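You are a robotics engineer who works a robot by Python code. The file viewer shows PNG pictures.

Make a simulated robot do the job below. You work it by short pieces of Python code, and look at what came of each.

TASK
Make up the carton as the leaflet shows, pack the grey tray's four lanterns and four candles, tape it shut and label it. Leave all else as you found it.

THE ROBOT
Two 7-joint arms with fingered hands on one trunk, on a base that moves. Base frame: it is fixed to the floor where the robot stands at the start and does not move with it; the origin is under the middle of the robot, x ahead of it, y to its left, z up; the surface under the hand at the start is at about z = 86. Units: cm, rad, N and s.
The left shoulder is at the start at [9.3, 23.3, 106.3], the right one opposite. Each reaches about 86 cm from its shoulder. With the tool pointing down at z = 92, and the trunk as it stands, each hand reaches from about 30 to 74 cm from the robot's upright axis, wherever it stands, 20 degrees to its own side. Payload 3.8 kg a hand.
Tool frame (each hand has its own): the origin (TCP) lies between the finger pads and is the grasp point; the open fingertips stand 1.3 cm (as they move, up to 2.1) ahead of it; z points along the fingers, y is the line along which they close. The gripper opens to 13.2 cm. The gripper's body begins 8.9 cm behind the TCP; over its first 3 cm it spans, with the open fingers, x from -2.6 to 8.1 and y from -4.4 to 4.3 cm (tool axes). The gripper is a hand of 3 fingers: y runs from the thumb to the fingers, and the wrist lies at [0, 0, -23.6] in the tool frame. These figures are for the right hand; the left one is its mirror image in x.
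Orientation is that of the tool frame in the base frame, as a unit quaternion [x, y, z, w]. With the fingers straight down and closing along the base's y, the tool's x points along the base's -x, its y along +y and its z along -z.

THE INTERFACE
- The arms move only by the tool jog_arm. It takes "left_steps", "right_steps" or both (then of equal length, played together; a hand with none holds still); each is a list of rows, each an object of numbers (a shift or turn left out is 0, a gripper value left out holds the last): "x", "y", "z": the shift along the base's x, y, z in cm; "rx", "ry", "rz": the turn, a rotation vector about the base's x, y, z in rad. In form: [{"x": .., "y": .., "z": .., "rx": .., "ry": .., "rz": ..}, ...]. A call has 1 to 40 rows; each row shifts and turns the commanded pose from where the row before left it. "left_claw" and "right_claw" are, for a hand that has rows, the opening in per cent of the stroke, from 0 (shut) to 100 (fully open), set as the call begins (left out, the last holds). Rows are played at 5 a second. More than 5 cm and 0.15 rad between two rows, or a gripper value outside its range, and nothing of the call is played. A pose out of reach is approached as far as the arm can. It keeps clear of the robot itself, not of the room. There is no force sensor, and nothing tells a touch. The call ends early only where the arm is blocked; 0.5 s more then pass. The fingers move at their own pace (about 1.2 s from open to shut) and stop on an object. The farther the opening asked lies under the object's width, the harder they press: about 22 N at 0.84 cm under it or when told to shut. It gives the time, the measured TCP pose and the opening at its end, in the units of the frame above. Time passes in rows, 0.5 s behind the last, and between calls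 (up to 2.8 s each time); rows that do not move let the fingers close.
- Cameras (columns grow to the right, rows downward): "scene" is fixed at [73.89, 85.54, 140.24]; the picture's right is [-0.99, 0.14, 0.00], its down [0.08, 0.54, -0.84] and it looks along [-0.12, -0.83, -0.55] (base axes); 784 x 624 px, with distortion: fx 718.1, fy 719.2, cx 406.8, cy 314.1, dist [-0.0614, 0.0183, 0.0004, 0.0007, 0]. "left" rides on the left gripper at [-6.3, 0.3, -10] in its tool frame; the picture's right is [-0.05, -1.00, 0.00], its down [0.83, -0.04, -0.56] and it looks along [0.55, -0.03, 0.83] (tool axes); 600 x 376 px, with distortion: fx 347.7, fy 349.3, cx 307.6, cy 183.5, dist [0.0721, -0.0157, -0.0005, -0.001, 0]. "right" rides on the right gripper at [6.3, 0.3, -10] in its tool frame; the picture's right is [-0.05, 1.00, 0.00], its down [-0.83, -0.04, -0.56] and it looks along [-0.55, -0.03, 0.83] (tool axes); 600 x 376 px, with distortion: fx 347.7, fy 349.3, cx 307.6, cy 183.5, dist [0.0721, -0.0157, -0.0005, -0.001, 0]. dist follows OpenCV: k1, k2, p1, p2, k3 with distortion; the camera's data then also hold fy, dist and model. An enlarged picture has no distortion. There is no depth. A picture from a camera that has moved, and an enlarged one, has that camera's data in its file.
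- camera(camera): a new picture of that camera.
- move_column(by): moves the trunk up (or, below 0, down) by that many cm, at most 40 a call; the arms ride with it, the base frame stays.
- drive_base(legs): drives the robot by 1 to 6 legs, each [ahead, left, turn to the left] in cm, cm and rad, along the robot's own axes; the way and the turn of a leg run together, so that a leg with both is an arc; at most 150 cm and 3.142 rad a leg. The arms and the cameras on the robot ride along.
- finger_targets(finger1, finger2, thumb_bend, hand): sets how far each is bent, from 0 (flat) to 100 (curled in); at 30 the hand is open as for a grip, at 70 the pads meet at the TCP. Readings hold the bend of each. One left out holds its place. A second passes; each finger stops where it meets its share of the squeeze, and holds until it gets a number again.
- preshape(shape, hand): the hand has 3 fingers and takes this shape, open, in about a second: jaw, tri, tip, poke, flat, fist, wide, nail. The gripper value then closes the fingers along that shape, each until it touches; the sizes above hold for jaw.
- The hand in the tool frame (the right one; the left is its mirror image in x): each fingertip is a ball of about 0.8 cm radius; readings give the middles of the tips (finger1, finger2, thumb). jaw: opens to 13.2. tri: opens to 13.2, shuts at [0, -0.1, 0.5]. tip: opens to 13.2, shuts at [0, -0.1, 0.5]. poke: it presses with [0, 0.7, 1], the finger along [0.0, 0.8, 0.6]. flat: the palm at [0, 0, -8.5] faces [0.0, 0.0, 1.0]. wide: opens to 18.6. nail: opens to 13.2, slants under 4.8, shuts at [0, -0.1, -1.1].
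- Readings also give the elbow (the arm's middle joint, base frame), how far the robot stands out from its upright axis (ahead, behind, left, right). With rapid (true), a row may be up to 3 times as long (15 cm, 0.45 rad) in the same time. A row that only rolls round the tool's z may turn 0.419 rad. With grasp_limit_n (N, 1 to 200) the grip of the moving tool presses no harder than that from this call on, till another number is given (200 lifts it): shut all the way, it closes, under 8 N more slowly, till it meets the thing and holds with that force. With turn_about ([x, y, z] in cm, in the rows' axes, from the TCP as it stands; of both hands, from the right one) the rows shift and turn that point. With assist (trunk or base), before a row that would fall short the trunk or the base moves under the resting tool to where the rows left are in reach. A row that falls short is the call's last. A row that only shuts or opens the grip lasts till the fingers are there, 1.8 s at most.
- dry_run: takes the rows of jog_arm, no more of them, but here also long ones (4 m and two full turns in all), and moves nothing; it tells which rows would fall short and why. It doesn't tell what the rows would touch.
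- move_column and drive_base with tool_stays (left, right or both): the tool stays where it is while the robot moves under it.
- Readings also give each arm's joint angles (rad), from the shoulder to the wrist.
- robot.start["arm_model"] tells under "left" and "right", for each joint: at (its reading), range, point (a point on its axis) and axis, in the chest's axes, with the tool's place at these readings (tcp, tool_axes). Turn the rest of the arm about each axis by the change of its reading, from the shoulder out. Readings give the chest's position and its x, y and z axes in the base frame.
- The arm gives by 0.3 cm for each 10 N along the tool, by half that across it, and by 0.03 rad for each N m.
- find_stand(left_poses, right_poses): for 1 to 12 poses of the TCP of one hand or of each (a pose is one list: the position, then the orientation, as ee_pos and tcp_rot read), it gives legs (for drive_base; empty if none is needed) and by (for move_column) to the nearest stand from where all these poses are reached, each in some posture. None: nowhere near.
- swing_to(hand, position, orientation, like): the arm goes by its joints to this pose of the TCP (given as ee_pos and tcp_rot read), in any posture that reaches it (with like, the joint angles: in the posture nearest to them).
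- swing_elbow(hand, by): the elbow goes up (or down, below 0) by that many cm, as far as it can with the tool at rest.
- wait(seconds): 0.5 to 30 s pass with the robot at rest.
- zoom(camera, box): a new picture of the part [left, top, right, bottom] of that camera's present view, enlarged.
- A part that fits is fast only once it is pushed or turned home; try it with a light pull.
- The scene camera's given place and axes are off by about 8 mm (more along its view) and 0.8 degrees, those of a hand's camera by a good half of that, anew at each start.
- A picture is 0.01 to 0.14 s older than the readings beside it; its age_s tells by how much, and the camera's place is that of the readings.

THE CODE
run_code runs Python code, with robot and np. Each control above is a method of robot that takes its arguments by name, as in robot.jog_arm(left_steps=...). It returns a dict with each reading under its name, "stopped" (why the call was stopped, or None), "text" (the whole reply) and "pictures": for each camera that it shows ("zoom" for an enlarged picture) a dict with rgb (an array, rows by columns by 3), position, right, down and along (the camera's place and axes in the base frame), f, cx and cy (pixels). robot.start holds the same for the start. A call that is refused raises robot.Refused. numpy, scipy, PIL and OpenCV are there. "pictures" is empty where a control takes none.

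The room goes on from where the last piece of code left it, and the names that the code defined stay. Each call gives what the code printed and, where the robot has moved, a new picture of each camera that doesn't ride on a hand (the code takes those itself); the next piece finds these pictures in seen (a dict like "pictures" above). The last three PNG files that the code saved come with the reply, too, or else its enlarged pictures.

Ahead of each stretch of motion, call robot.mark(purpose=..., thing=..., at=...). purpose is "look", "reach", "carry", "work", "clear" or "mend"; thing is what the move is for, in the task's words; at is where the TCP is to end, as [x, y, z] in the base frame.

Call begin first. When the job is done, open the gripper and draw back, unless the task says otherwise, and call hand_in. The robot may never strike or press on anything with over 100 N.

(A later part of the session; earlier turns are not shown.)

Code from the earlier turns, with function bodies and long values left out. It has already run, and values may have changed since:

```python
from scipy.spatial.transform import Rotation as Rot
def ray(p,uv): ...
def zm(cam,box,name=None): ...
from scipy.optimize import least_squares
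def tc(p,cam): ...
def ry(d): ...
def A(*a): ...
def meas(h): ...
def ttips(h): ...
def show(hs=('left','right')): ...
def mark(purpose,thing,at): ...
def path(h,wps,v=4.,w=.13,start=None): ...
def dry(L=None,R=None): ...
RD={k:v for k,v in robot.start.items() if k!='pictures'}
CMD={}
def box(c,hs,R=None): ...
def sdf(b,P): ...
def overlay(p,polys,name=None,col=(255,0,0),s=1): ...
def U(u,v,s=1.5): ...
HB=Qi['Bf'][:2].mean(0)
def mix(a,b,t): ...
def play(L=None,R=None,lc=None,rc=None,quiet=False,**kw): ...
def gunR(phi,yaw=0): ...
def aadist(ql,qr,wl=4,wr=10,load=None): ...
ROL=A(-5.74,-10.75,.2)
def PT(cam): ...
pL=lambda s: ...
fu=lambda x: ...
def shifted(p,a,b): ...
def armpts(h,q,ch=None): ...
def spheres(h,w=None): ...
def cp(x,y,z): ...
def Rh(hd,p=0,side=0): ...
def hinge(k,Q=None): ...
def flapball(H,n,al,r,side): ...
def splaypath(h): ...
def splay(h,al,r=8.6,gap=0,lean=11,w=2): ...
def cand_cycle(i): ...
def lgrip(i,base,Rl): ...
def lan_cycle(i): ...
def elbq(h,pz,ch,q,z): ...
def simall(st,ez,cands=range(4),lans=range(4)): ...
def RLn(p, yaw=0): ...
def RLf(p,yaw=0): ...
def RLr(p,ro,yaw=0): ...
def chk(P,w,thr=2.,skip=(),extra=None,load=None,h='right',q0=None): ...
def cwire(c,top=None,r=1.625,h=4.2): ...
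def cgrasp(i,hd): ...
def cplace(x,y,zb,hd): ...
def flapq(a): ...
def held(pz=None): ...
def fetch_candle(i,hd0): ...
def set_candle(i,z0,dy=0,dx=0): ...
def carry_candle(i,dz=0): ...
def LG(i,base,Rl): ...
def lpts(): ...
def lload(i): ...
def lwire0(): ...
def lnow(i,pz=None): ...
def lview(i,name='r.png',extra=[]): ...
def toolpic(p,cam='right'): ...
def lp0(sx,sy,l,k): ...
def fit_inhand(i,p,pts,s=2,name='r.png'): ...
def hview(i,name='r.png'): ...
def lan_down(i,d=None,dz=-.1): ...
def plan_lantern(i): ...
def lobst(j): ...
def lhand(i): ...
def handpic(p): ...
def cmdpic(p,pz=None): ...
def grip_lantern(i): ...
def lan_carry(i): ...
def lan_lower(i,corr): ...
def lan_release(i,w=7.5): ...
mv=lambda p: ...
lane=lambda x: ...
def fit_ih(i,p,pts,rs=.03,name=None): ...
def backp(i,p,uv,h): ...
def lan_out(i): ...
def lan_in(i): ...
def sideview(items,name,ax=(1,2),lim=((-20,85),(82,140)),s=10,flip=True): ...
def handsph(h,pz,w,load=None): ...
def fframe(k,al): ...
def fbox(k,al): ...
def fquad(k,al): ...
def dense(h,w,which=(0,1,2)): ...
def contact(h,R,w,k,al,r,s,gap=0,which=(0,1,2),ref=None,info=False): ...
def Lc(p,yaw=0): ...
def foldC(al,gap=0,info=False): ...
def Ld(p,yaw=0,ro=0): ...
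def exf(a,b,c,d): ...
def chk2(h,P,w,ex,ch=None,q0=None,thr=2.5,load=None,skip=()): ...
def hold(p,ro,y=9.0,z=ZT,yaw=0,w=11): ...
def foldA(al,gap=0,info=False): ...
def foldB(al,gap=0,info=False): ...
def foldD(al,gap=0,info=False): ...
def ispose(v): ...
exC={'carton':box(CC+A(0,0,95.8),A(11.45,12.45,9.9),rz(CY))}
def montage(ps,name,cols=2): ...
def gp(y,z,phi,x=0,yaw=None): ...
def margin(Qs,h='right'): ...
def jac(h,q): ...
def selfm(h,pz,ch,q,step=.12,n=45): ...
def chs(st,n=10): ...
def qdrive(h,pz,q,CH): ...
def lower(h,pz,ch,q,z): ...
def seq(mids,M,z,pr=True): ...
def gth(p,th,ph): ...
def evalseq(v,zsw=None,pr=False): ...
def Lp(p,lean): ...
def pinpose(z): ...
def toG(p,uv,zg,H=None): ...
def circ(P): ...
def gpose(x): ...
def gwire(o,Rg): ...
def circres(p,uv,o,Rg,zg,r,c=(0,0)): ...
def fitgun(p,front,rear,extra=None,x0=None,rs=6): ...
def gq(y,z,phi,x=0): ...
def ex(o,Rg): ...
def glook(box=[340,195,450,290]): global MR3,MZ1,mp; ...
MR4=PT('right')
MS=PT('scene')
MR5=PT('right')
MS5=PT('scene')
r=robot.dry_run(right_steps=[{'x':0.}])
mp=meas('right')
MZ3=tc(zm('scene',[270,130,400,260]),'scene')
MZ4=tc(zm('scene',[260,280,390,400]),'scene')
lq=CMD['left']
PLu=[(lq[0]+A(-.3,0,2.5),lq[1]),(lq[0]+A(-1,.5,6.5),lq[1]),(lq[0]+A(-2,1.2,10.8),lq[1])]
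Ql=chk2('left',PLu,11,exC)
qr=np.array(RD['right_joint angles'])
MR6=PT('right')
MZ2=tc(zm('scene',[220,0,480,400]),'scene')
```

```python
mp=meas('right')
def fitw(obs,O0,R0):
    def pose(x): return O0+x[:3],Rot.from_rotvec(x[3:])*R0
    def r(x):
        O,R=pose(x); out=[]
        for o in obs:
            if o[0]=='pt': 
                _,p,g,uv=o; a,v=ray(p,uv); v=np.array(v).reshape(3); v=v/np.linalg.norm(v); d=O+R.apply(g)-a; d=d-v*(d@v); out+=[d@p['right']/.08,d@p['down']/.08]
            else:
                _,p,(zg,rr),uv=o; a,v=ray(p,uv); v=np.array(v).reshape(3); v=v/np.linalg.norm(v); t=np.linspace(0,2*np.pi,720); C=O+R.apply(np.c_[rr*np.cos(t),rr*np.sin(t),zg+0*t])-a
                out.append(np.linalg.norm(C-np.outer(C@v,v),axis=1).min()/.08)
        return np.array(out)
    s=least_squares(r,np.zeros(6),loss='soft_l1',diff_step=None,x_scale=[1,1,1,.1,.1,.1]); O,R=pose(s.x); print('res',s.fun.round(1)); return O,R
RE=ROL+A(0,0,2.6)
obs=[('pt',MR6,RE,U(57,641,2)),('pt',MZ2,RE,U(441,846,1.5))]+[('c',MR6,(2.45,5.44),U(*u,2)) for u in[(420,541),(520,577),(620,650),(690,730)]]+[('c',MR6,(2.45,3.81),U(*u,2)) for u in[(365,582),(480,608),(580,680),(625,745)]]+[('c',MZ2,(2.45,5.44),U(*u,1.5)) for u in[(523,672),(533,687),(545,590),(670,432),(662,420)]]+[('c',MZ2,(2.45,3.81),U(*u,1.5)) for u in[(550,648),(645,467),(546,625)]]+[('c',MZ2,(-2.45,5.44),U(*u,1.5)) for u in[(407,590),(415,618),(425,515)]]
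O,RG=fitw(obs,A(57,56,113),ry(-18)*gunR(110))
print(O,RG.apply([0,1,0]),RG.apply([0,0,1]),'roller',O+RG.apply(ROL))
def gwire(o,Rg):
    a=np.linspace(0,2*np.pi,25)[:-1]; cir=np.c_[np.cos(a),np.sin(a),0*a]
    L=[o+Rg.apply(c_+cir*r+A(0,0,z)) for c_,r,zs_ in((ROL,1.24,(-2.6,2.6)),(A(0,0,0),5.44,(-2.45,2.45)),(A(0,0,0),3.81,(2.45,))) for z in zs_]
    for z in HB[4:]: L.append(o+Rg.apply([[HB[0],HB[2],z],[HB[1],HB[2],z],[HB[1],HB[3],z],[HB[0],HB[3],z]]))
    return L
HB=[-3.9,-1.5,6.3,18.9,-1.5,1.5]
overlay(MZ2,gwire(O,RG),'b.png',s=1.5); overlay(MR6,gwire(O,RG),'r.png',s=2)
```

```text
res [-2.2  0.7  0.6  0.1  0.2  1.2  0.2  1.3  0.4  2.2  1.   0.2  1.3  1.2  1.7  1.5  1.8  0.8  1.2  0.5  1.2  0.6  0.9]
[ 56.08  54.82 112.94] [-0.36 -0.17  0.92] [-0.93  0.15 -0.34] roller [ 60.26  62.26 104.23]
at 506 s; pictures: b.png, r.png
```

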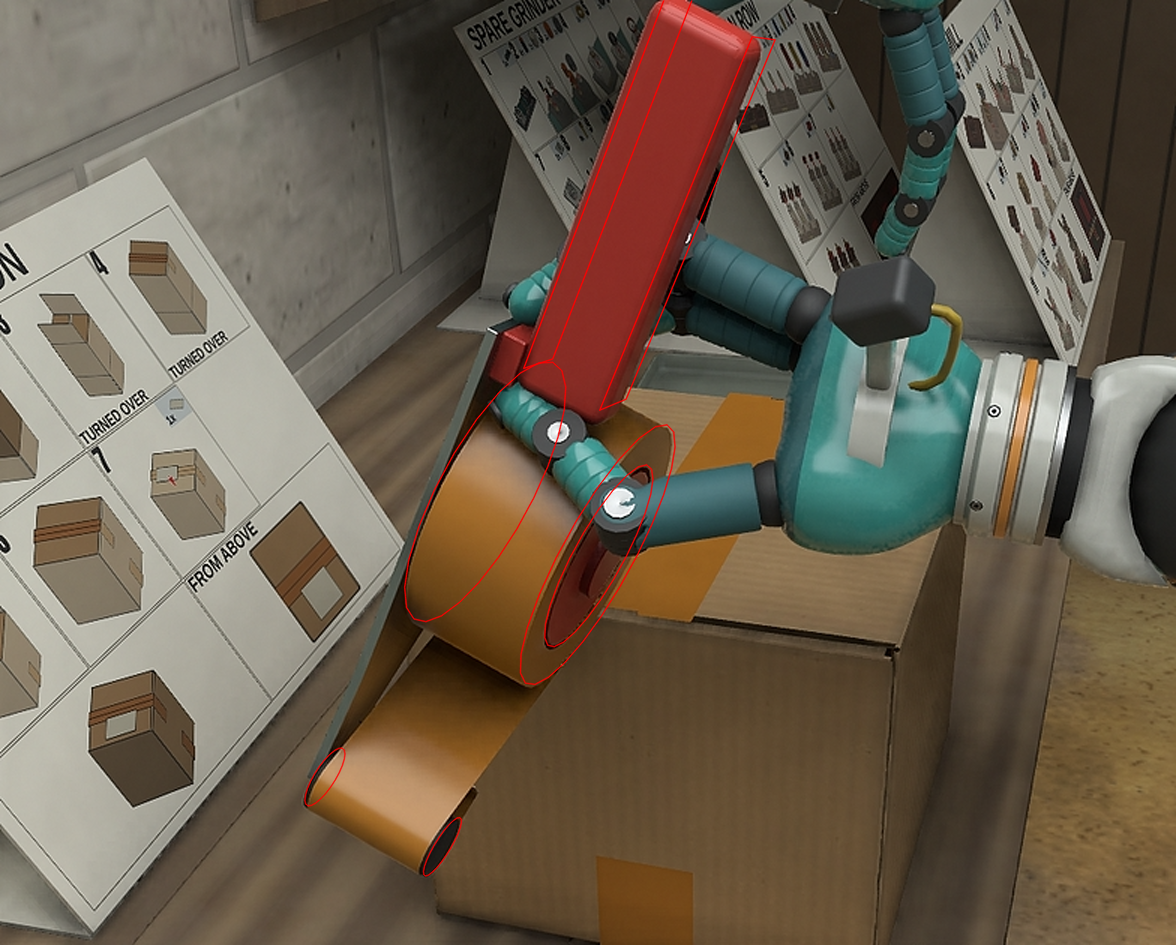

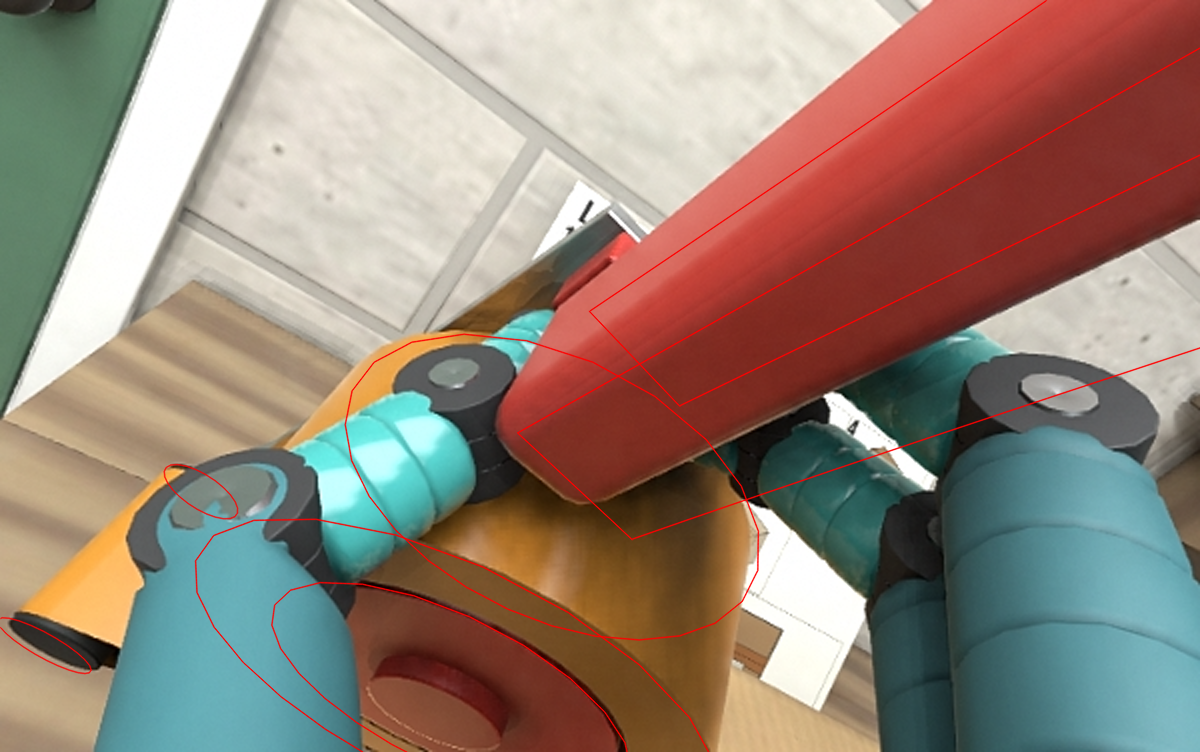

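```python
HB=[-4.4,-2.0,6.2,18.8,-1.5,1.5]
GS=np.array([[3*np.cos(a),3*np.sin(a),0] for a in np.arange(8)*np.pi/4]+[[-3.2,y,0] for y in np.arange(7.5,18.5,1.5)]+[[-5.74,-10.75,z] for z in(-1.6,.2,2)]+[[-3.9,-9.1,-2],[-3.9,-9.1,2],[-3,-7,-1.5],[-3,-7,1.5]]); Gr=np.array([2.6]*8+[1.65]*8+[1.3]*3+[.8,.8,1.2,1.2])
def lgrasp(O,RG,yg=15.8,tilt=14):
    # left tool: z down the handle (tilted in the gun's plane), fingers on the near side, camera toward gun -x
    zt=RG.apply([np.sin(np.radians(tilt)),-np.cos(np.radians(tilt)),0]); yt=RG.apply([0,0,1]); R=Rot.from_matrix(np.c_[np.cross(yt,zt),yt,zt])
    return (O+RG.apply([-3.2,yg,0])-zt*.4,R)
LGp=lgrasp(O,RG); print(LGp[0],np.degrees((LGp[1]*CMD['left'][1].inv()).magnitude()))
up=RG.apply([0,1,0]); PRE=(LGp[0]+up*6.3,LGp[1])
PL1=path('left',[(A(50,35,129.5),mix(CMD['left'][1],LGp[1],.3)),(A(48.3,45,135.3),mix(CMD['left'][1],LGp[1],.75)),PRE],v=4.9,w=.14)
Ql=chk2('left',PL1+[(LGp[0]+up*d,LGp[1]) for d in(4,2,0)],7,exC); qr=np.array(RD['right_joint angles']); print([aadist(a,qr,7,2) for a in Ql])
hb=box(O+RG.apply([-3.2,12.5,0]),A(1.2,6.3,1.5),RG); print([round(float((sdf(hb,handsph('left',p,7)[0])-handsph('left',p,7)[1]).min()),1) for p in PL1+[LGp]])
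dry(L=PL1+[(LGp[0]+up*d,LGp[1]) for d in(4,2,0)])
```

```text
[ 50.5   55.3  128.48] 9.71449106246471
l 11 e0.00 dq 0.13 q2 0.33..0.96 q4 0.97..1.45 |q5| 1.31 |q6| 1.78 |q7| 1.10 elb [ 27.  80. 140.] {}
[10.1, 11.6, 13.1, 13.2, 12.0, 11.5, 9.5, 7.2, 5.3, 3.7, 2.5]
[12.7, 12.0, 12.2, 11.5, 10.3, 7.8, 4.3, 3.3, 2.0]
every row is in reach
left fingertips at the last pose, as now bent (base frame): [[63.3, 36.4, 125.7], [62.1, 34.3, 125.8], [72.9, 29.0, 130.2]]
at 506 s; pictures: scene
```

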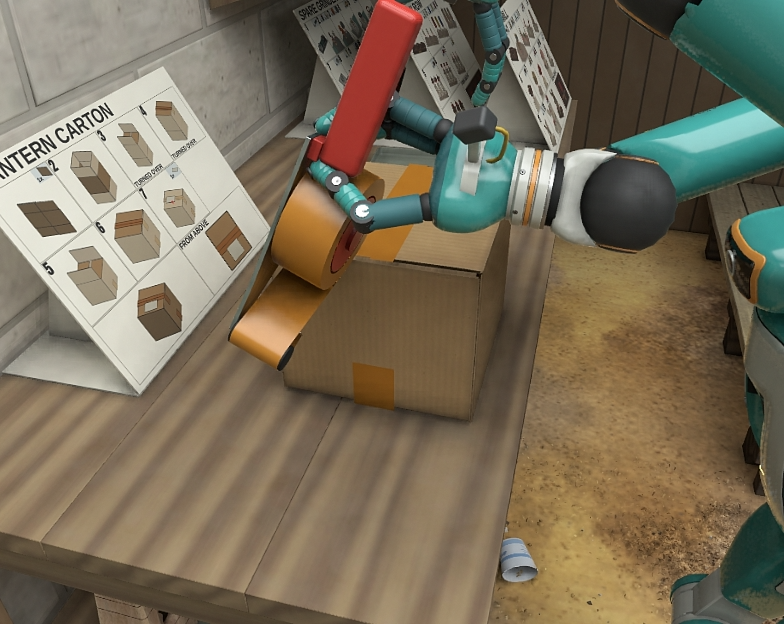

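```python
ok=play(L=PL1[:6],lc=7.5/18.6*100); show(['right']); print(RD['right_fingertips'],RD['right_bend'])
MR7=PT('right'); overlay(MR7,gwire(O,RG),'r.png',s=2); MZ2=tc(zm('scene',[220,0,480,400]),'scene'); overlay(MZ2,gwire(O,RG),'b.png',s=1.5)
```

```text
t 507.6 stopped None stand [ 1.2  45.05 -0.  ]
left [ 48.72  45.19 135.37] err [0.42 0.19 0.07] rerr [ 0.06 -0.29 -0.61] w 7.46 q [ 2.39  0.67 -1.31  1.1  -1.21  1.76  0.89] elb [ 27.28  69.94 143.07]
t 507.6 stopped None stand [ 1.2  45.05 -0.  ]
right [ 55.42  56.12 119.49] err [0.17 0.03 0.12] rerr [ 0.33  0.16 -0.  ] w 1.91 q [ 1.31  0.1  -0.96  1.75 -0.51 -1.64  2.04] elb [ 32.96  27.78 106.66]
[[1.23, 1.82, 0.47], [-1.21, 0.58, 0.07], [-0.03, -1.52, 0.23]] [64.0, 72.0, 64.0]
at 508 s; pictures: scene, r.png, b.png
```

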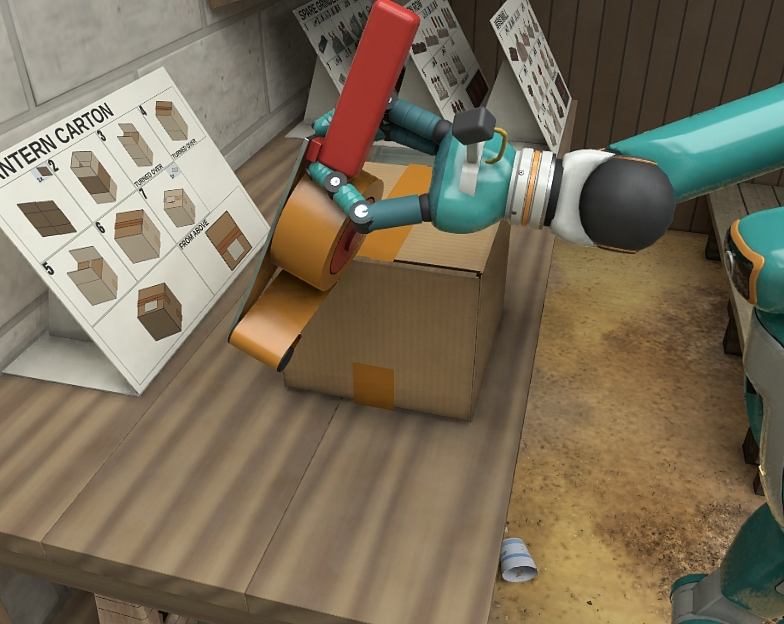

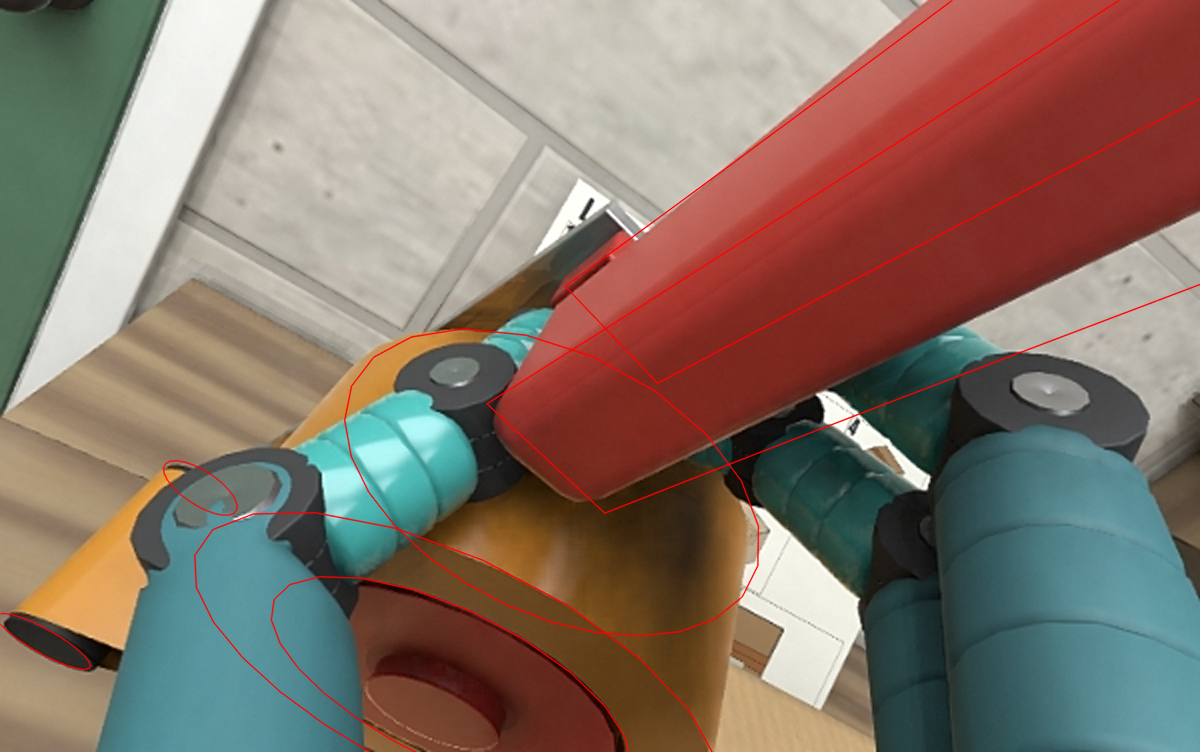

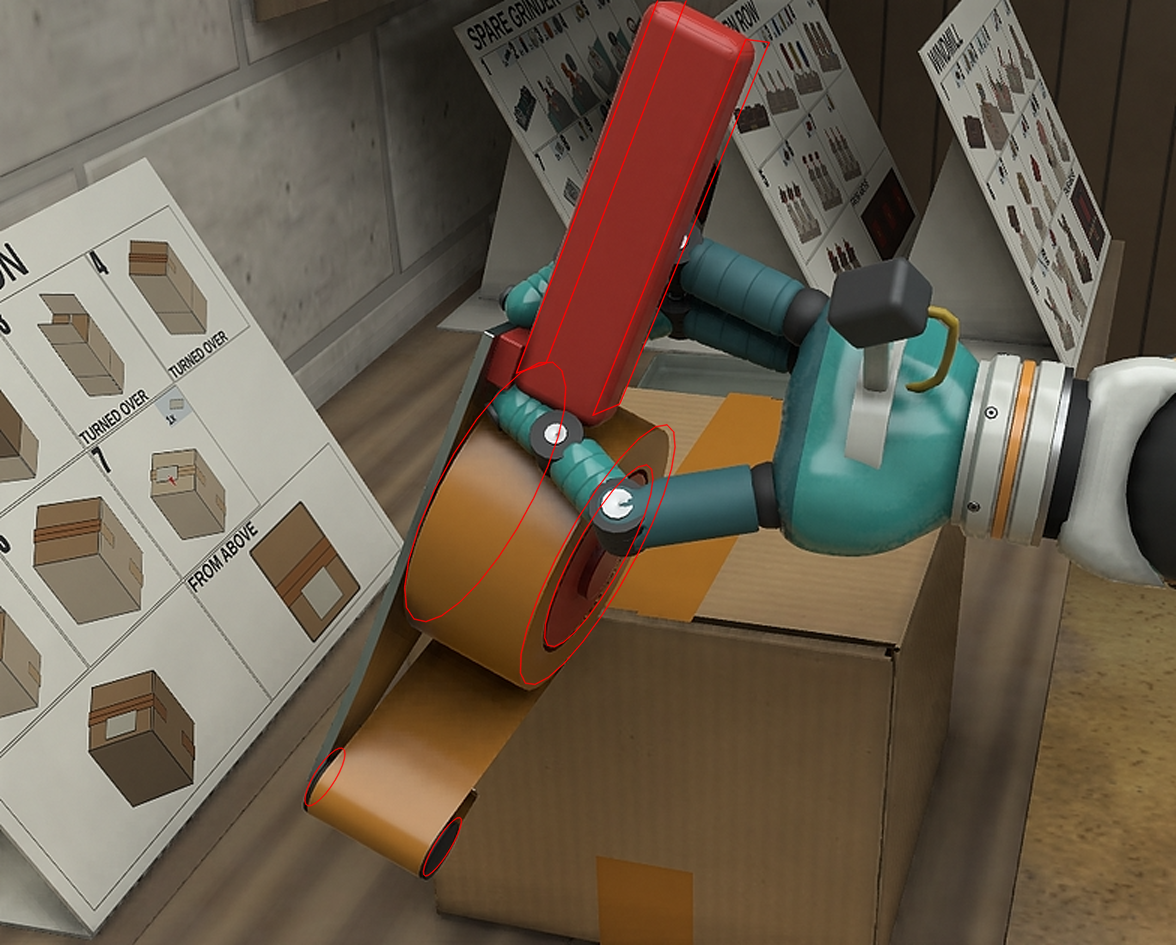

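```python
ok=play(L=PL1[6:]+[(LGp[0]+up*4.2,LGp[1])])
ML=PT('left'); overlay(ML,gwire(O,RG),'l.png',s=2); MZ2=tc(zm('scene',[290,0,480,150]),'scene'); overlay(MZ2,gwire(O,RG),'b.png',s=1.2)
print(RD['left_fingertips'], [RG.inv().apply(t-O).round(2).tolist() for t in ttips('left')])
```

```text
t 508.6 stopped None stand [ 1.2  45.05 -0.  ]
left [ 49.12  54.68 132.25] err [ 0.13  0.08 -0.08] rerr [-0.29 -0.21 -0.45] w 7.47 q [ 2.29  0.93 -1.3   1.37 -1.23  1.74  0.83] elb [ 26.83  78.83 141.  ]
[[-1.23, 4.51, 0.49], [1.23, 4.5, 0.47], [-0.07, -4.55, 0.42]] [[-4.46, 19.45, 4.42], [-2.08, 20.08, 4.42], [-3.31, 19.85, -4.64]]
at 509 s; pictures: scene, l.png, b.png
```

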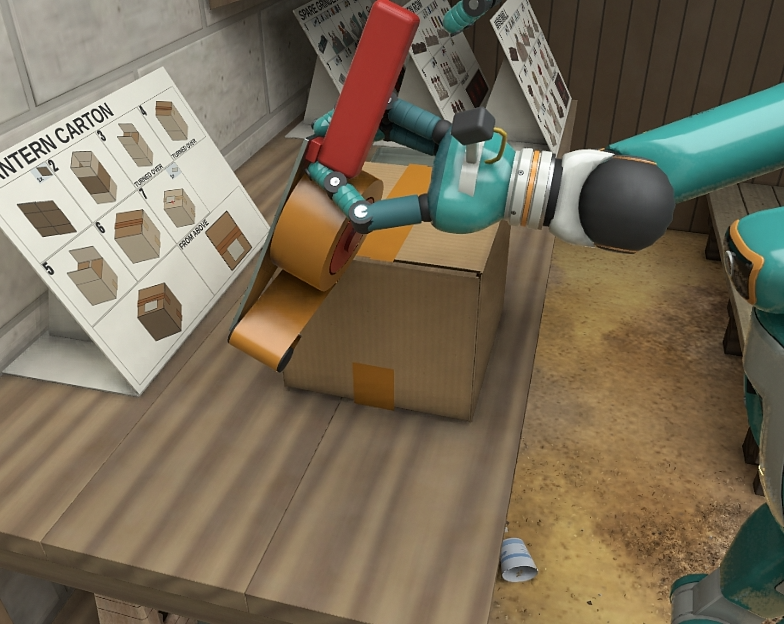

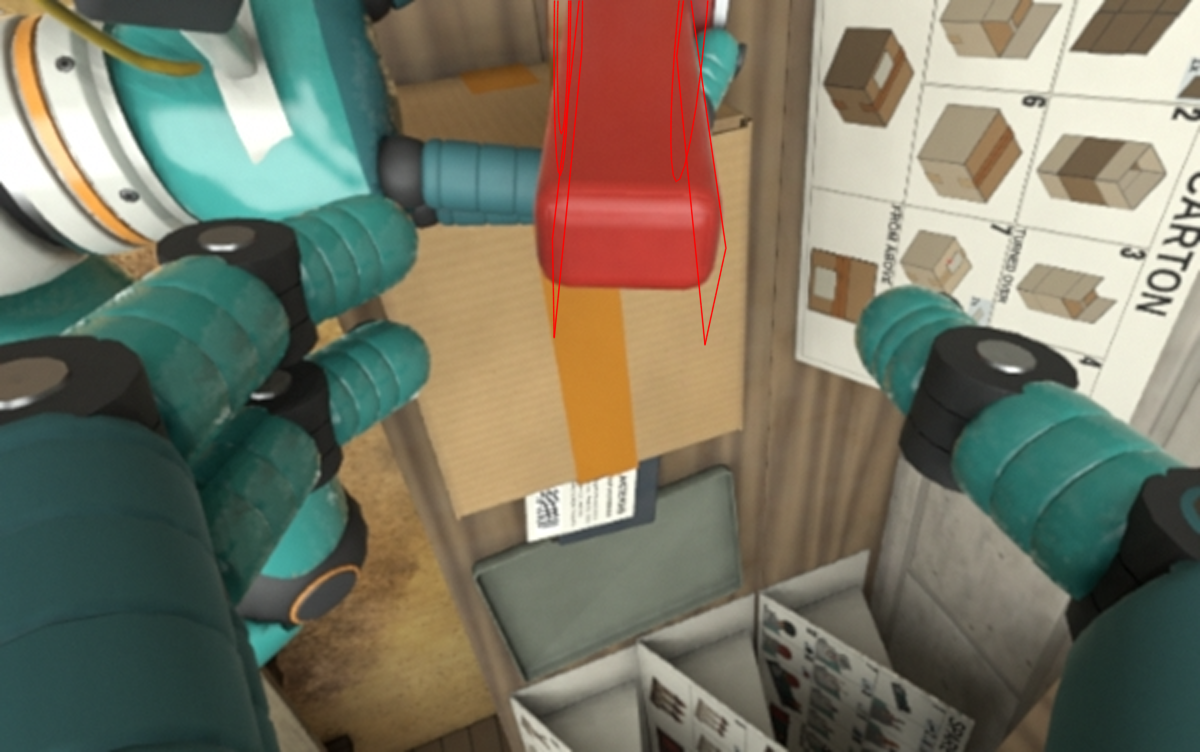

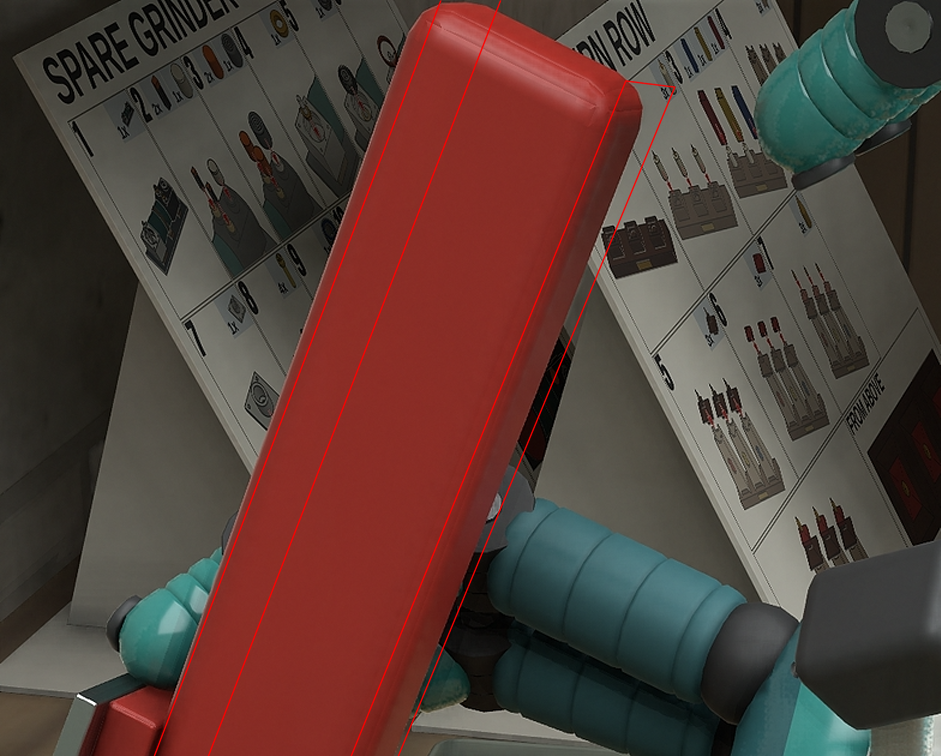

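```python
def tri2(a,b):
    (p,u),(q,v)=a,b; o1,d1=ray(p,u); o2,d2=ray(q,v); d1=np.array(d1).reshape(3); d2=np.array(d2).reshape(3)
    t=np.linalg.lstsq(np.c_[d1,-d2],o2-o1,rcond=None)[0]; P1=o1+d1*t[0]; P2=o2+d2*t[1]; return P1,np.linalg.norm(P1-P2)
P,e=tri2((ML,U(626,244,2)),(MZ2,U(535,36,1.2))); print(RG.inv().apply(P-O).round(2),e)
def handle_px(hb):
    V=[[hb[0],hb[3],hb[4]],[hb[0],hb[3],hb[5]],[hb[1],hb[3],hb[5]],[hb[1],hb[3],hb[4]]]; return O+RG.apply(V)
g=RG.inv().apply(P-O); hb=[g[0]-1.2,g[0]+1.2,6.2,g[1],g[2]-1.5,g[2]+1.5]
overlay(ML,[handle_px(hb)],'l.png',s=2); overlay(MZ2,[handle_px(hb)],'b.png',s=1.2)
```

```text
[-4.4  18.83  0.23] 0.21035314748323755
at 509 s; pictures: l.png, b.png
```

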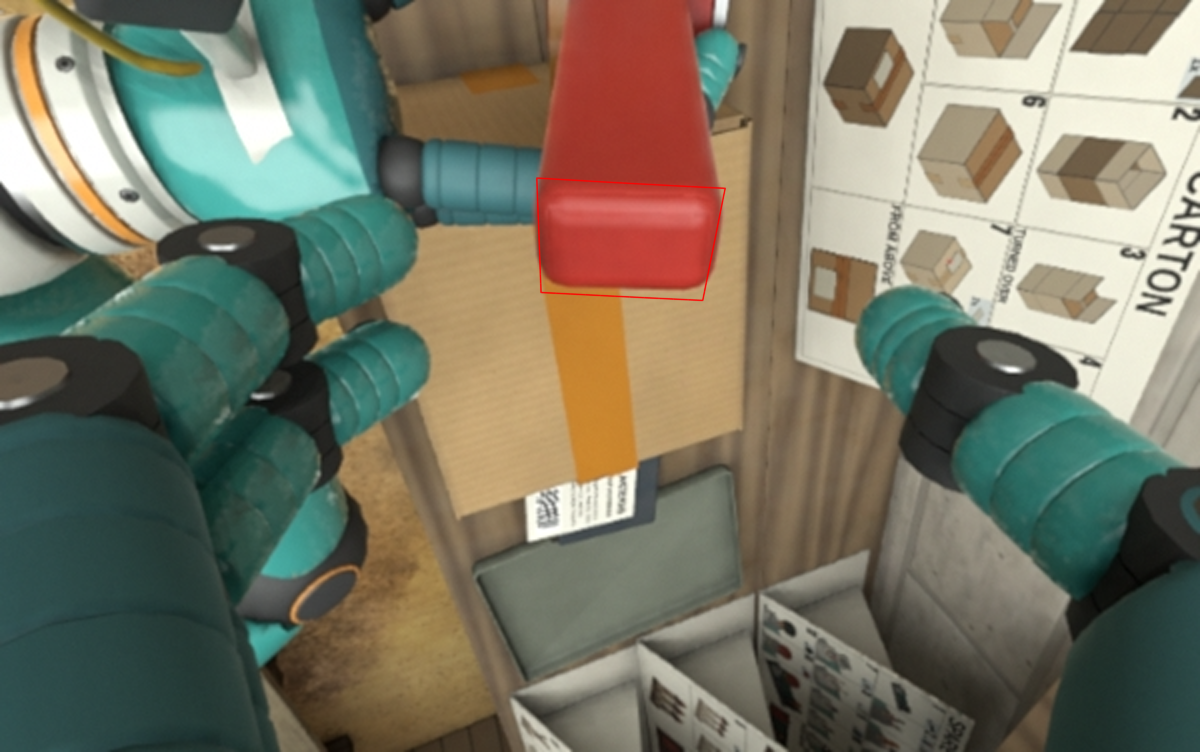

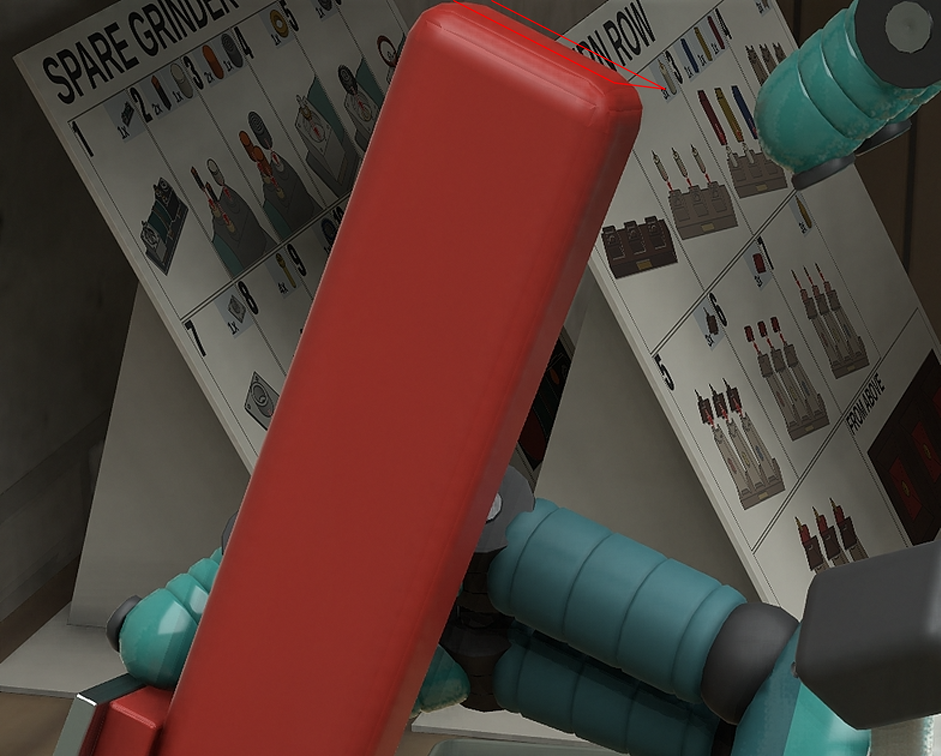

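```python
def lgrasp(O,RG,xg,yg,zg,tilt):
    zt=RG.apply([np.sin(np.radians(tilt)),-np.cos(np.radians(tilt)),0]); yt=RG.apply([0,0,1]); R=Rot.from_matrix(np.c_[np.cross(yt,zt),yt,zt])
    return (O+RG.apply([xg,yg,zg])-zt*.45,R)
LGp=lgrasp(O,RG,-4.2,15.6,.2,42)
PL2=path('left',[LGp],v=2,w=.13); Ql=chk2('left',PL2,7.5,exC); qr=np.array(RD['right_joint angles']); print([aadist(a,qr,7.5,2) for a in Ql])
hb=box(O+RG.apply([-4.2,12.5,.1]),A(1.3,6.4,1.5),RG); print([round(float((sdf(hb,handsph('left',p,7.5)[0])-handsph('left',p,7.5)[1]).min()),1) for p in PL2])
dry(L=PL2)
ok=play(L=PL2)
ML=PT('left'); overlay(ML,[handle_px([-5.6,-3.2,6.2,18.8,-1.3,1.7])],'l.png',s=2); MZ2=tc(zm('scene',[290,0,480,150]),'scene'); overlay(MZ2,[],'b.png',s=1.2)
print([RG.inv().apply(t-O).round(2).tolist() for t in ttips('left')])
```

```text
l 4 e0.00 dq 0.09 q2 1.00..1.17 q4 1.41..1.48 |q5| 1.18 |q6| 1.67 |q7| 0.82 elb [ 26.  87. 134.] {}
[4.2, 3.1, 2.2, 1.5]
[2.2, 2.3, 2.3, 2.2]
every row is in reach
left fingertips at the last pose, as now bent (base frame): [[65.3, 36.2, 125.9], [63.8, 34.6, 127.0], [71.8, 30.9, 129.6]]
t 509.8 stopped None stand [ 1.2  45.06 -0.  ]
left [ 50.66  56.66 128.3 ] err [ 0.15  0.11 -0.14] rerr [-0.05 -0.45 -0.52] w 7.47 q [ 1.96  1.17 -1.12  1.48 -1.    1.44  0.64] elb [ 26.34  87.39 133.56]
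[[-5.21, 14.51, 4.62], [-3.4, 16.17, 4.64], [-4.33, 15.42, -4.42]]
at 510 s; pictures: scene, l.png, b.png
```

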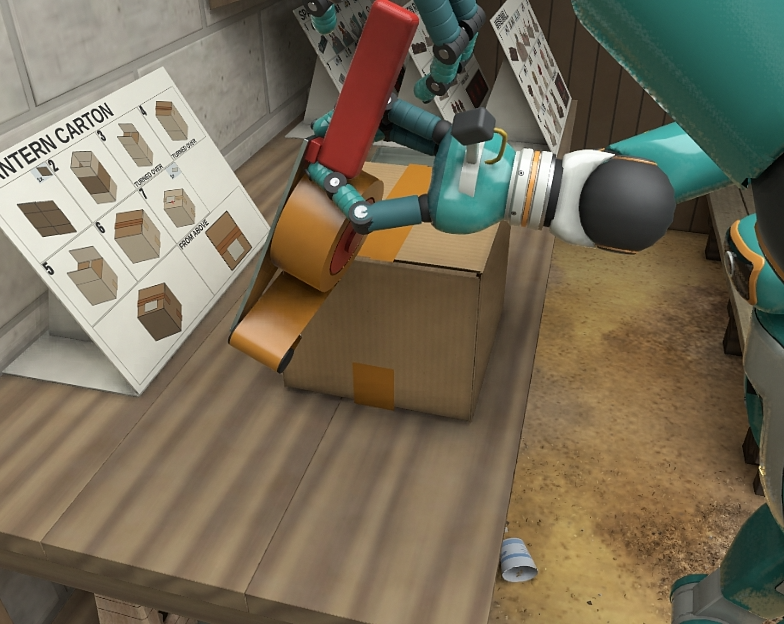

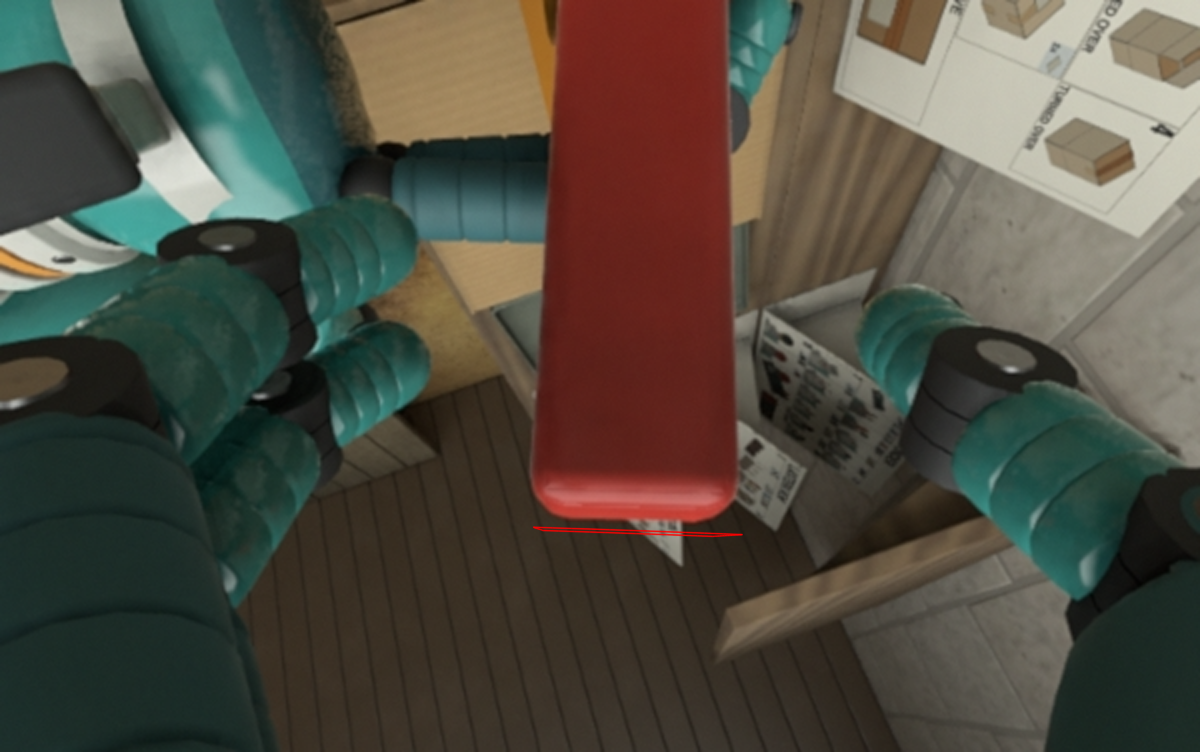

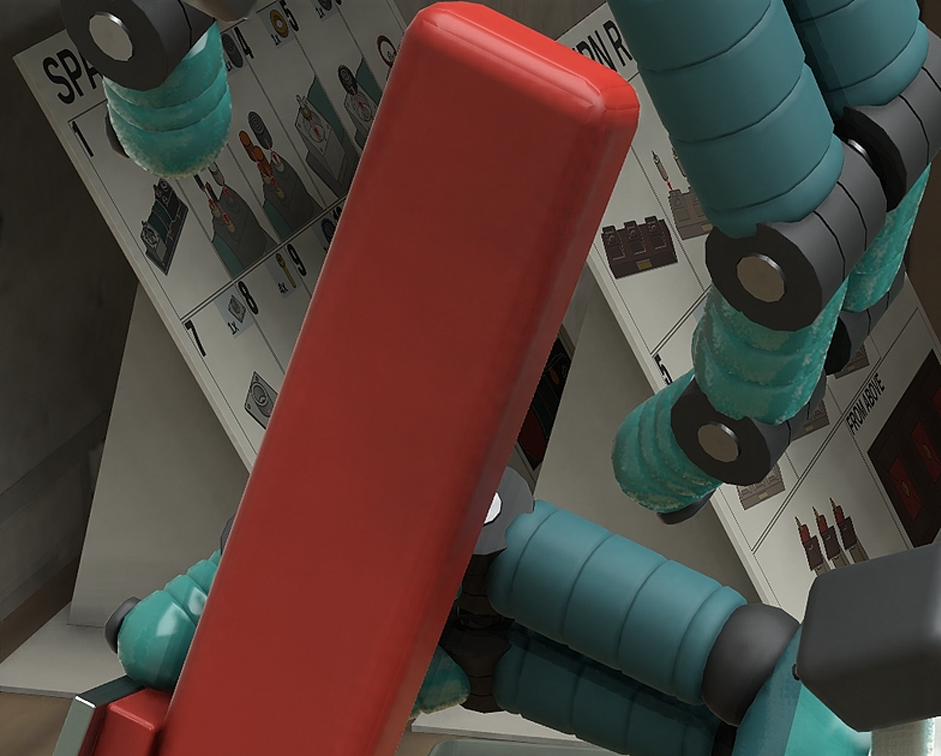

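```python
ok=play(L=[CMD['left']],lc=0,grasp_limit_n=200); print(RD['left_fingertips'],RD['left_bend'],RD['right_fingertips'])
ML=PT('left'); overlay(ML,[],'l.png',s=2); MZ2=tc(zm('scene',[220,0,480,400]),'scene'); overlay(MZ2,gwire(O,RG),'b.png',s=1.5)
```

```text
t 512.7 stopped None stand [ 1.2  45.06 -0.  ]
left [ 50.64  56.63 128.25] err [ 0.13  0.08 -0.19] rerr [ 0.21 -0.36 -0.57] w 2.89 q [ 1.96  1.16 -1.12  1.47 -1.    1.44  0.64] elb [ 26.68  87.68 133.96]
[[-1.2, 2.15, 0.49], [1.22, 2.32, 0.49], [0.02, -2.22, 0.39]] [62.0, 61.0, 62.0] [[1.28, 1.71, 0.57], [-1.21, 0.58, 0.07], [-0.03, -1.52, 0.23]]
at 513 s; pictures: scene, l.png, b.png
```

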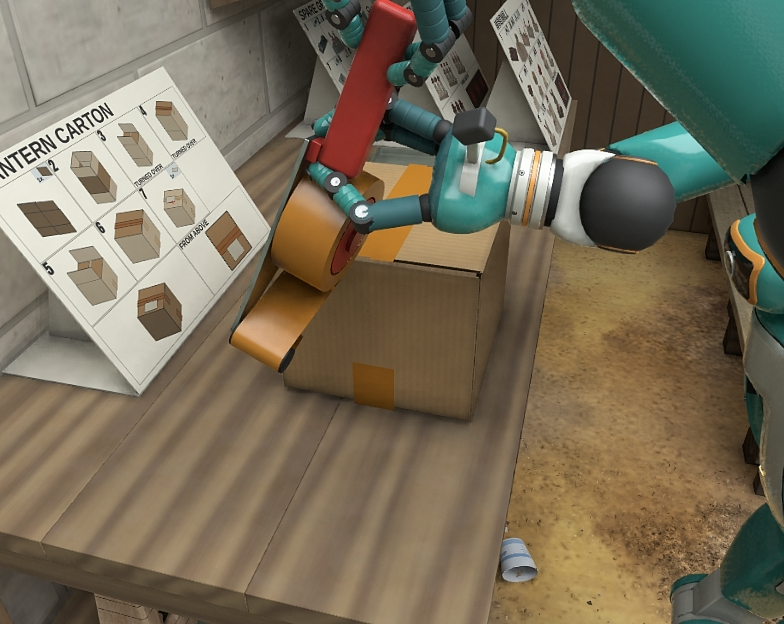

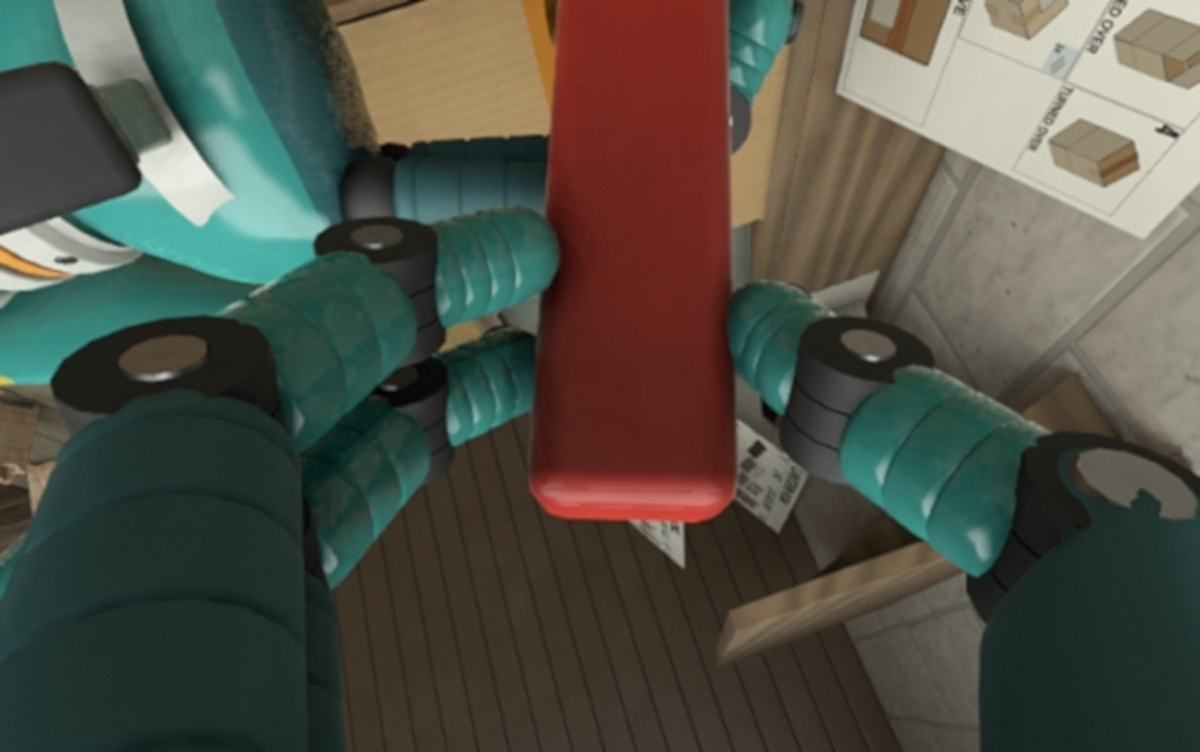

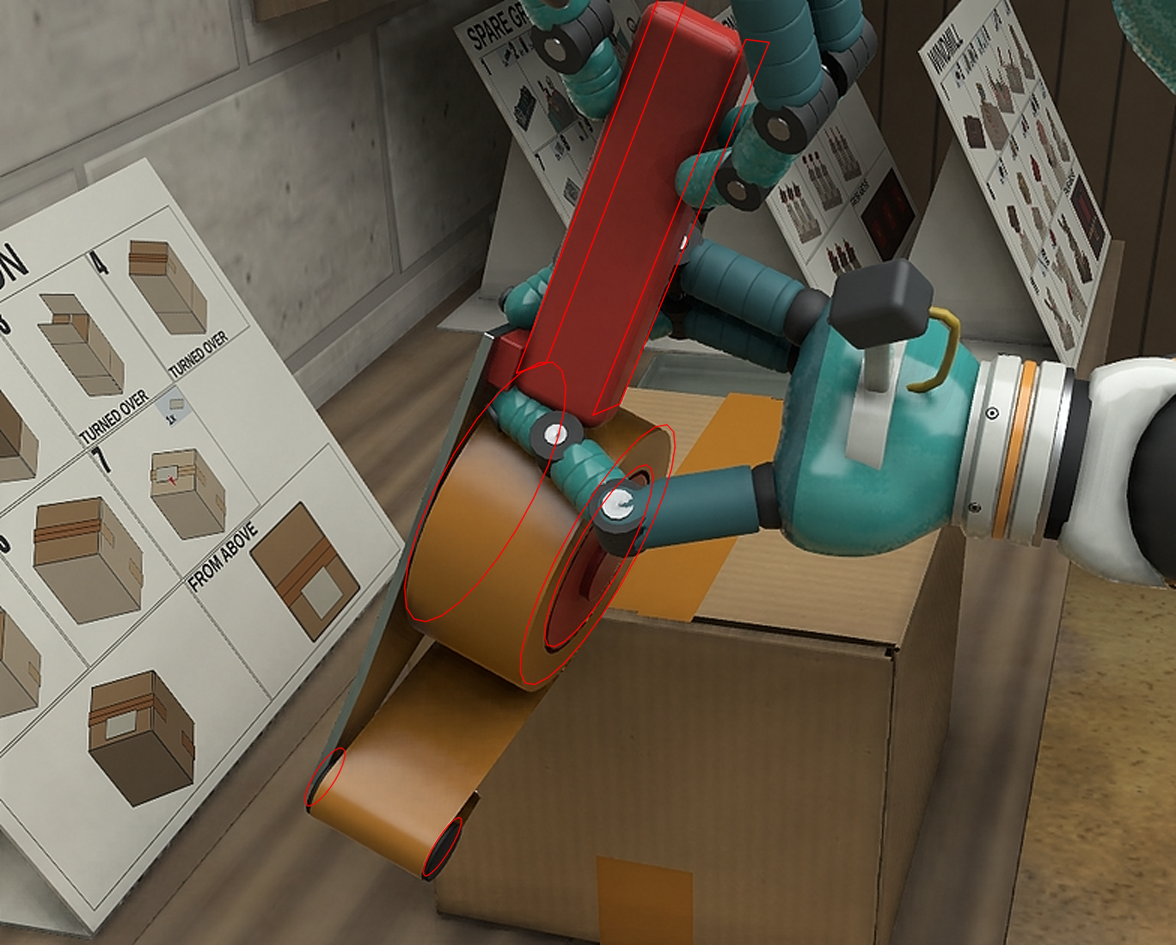

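```python
rp=CMD['right']; zg=RG.apply([0,0,1])
ok=play(R=[(rp[0]+zg*.3,rp[1]),(rp[0]+zg*.8,rp[1])],rc=4.4/13.2*100); print(RD['left_fingertips'],RD['right_fingertips'])
ML=PT('left'); overlay(ML,[],'l.png',s=2); MZ2=tc(zm('scene',[220,0,480,400]),'scene'); overlay(MZ2,gwire(O,RG),'b.png',s=1.5); MR7=PT('right'); overlay(MR7,[],'r.png',s=2)
```

```text
t 513.5 stopped None stand [ 1.2  45.06 -0.  ]
right [ 54.62  56.28 119.21] err [0.11 0.06 0.11] rerr [0.58 0.3  0.24] w 2.57 q [ 1.31  0.1  -0.97  1.76 -0.51 -1.67  2.05] elb [ 32.87  27.79 106.54]
[[-1.25, 2.32, 0.49], [1.22, 2.32, 0.49], [0.02, -2.22, 0.39]] [[1.19, 2.17, 0.5], [-1.18, 0.95, 0.16], [0.08, -1.92, 0.17]]
at 514 s; pictures: scene, l.png, b.png, r.png
```

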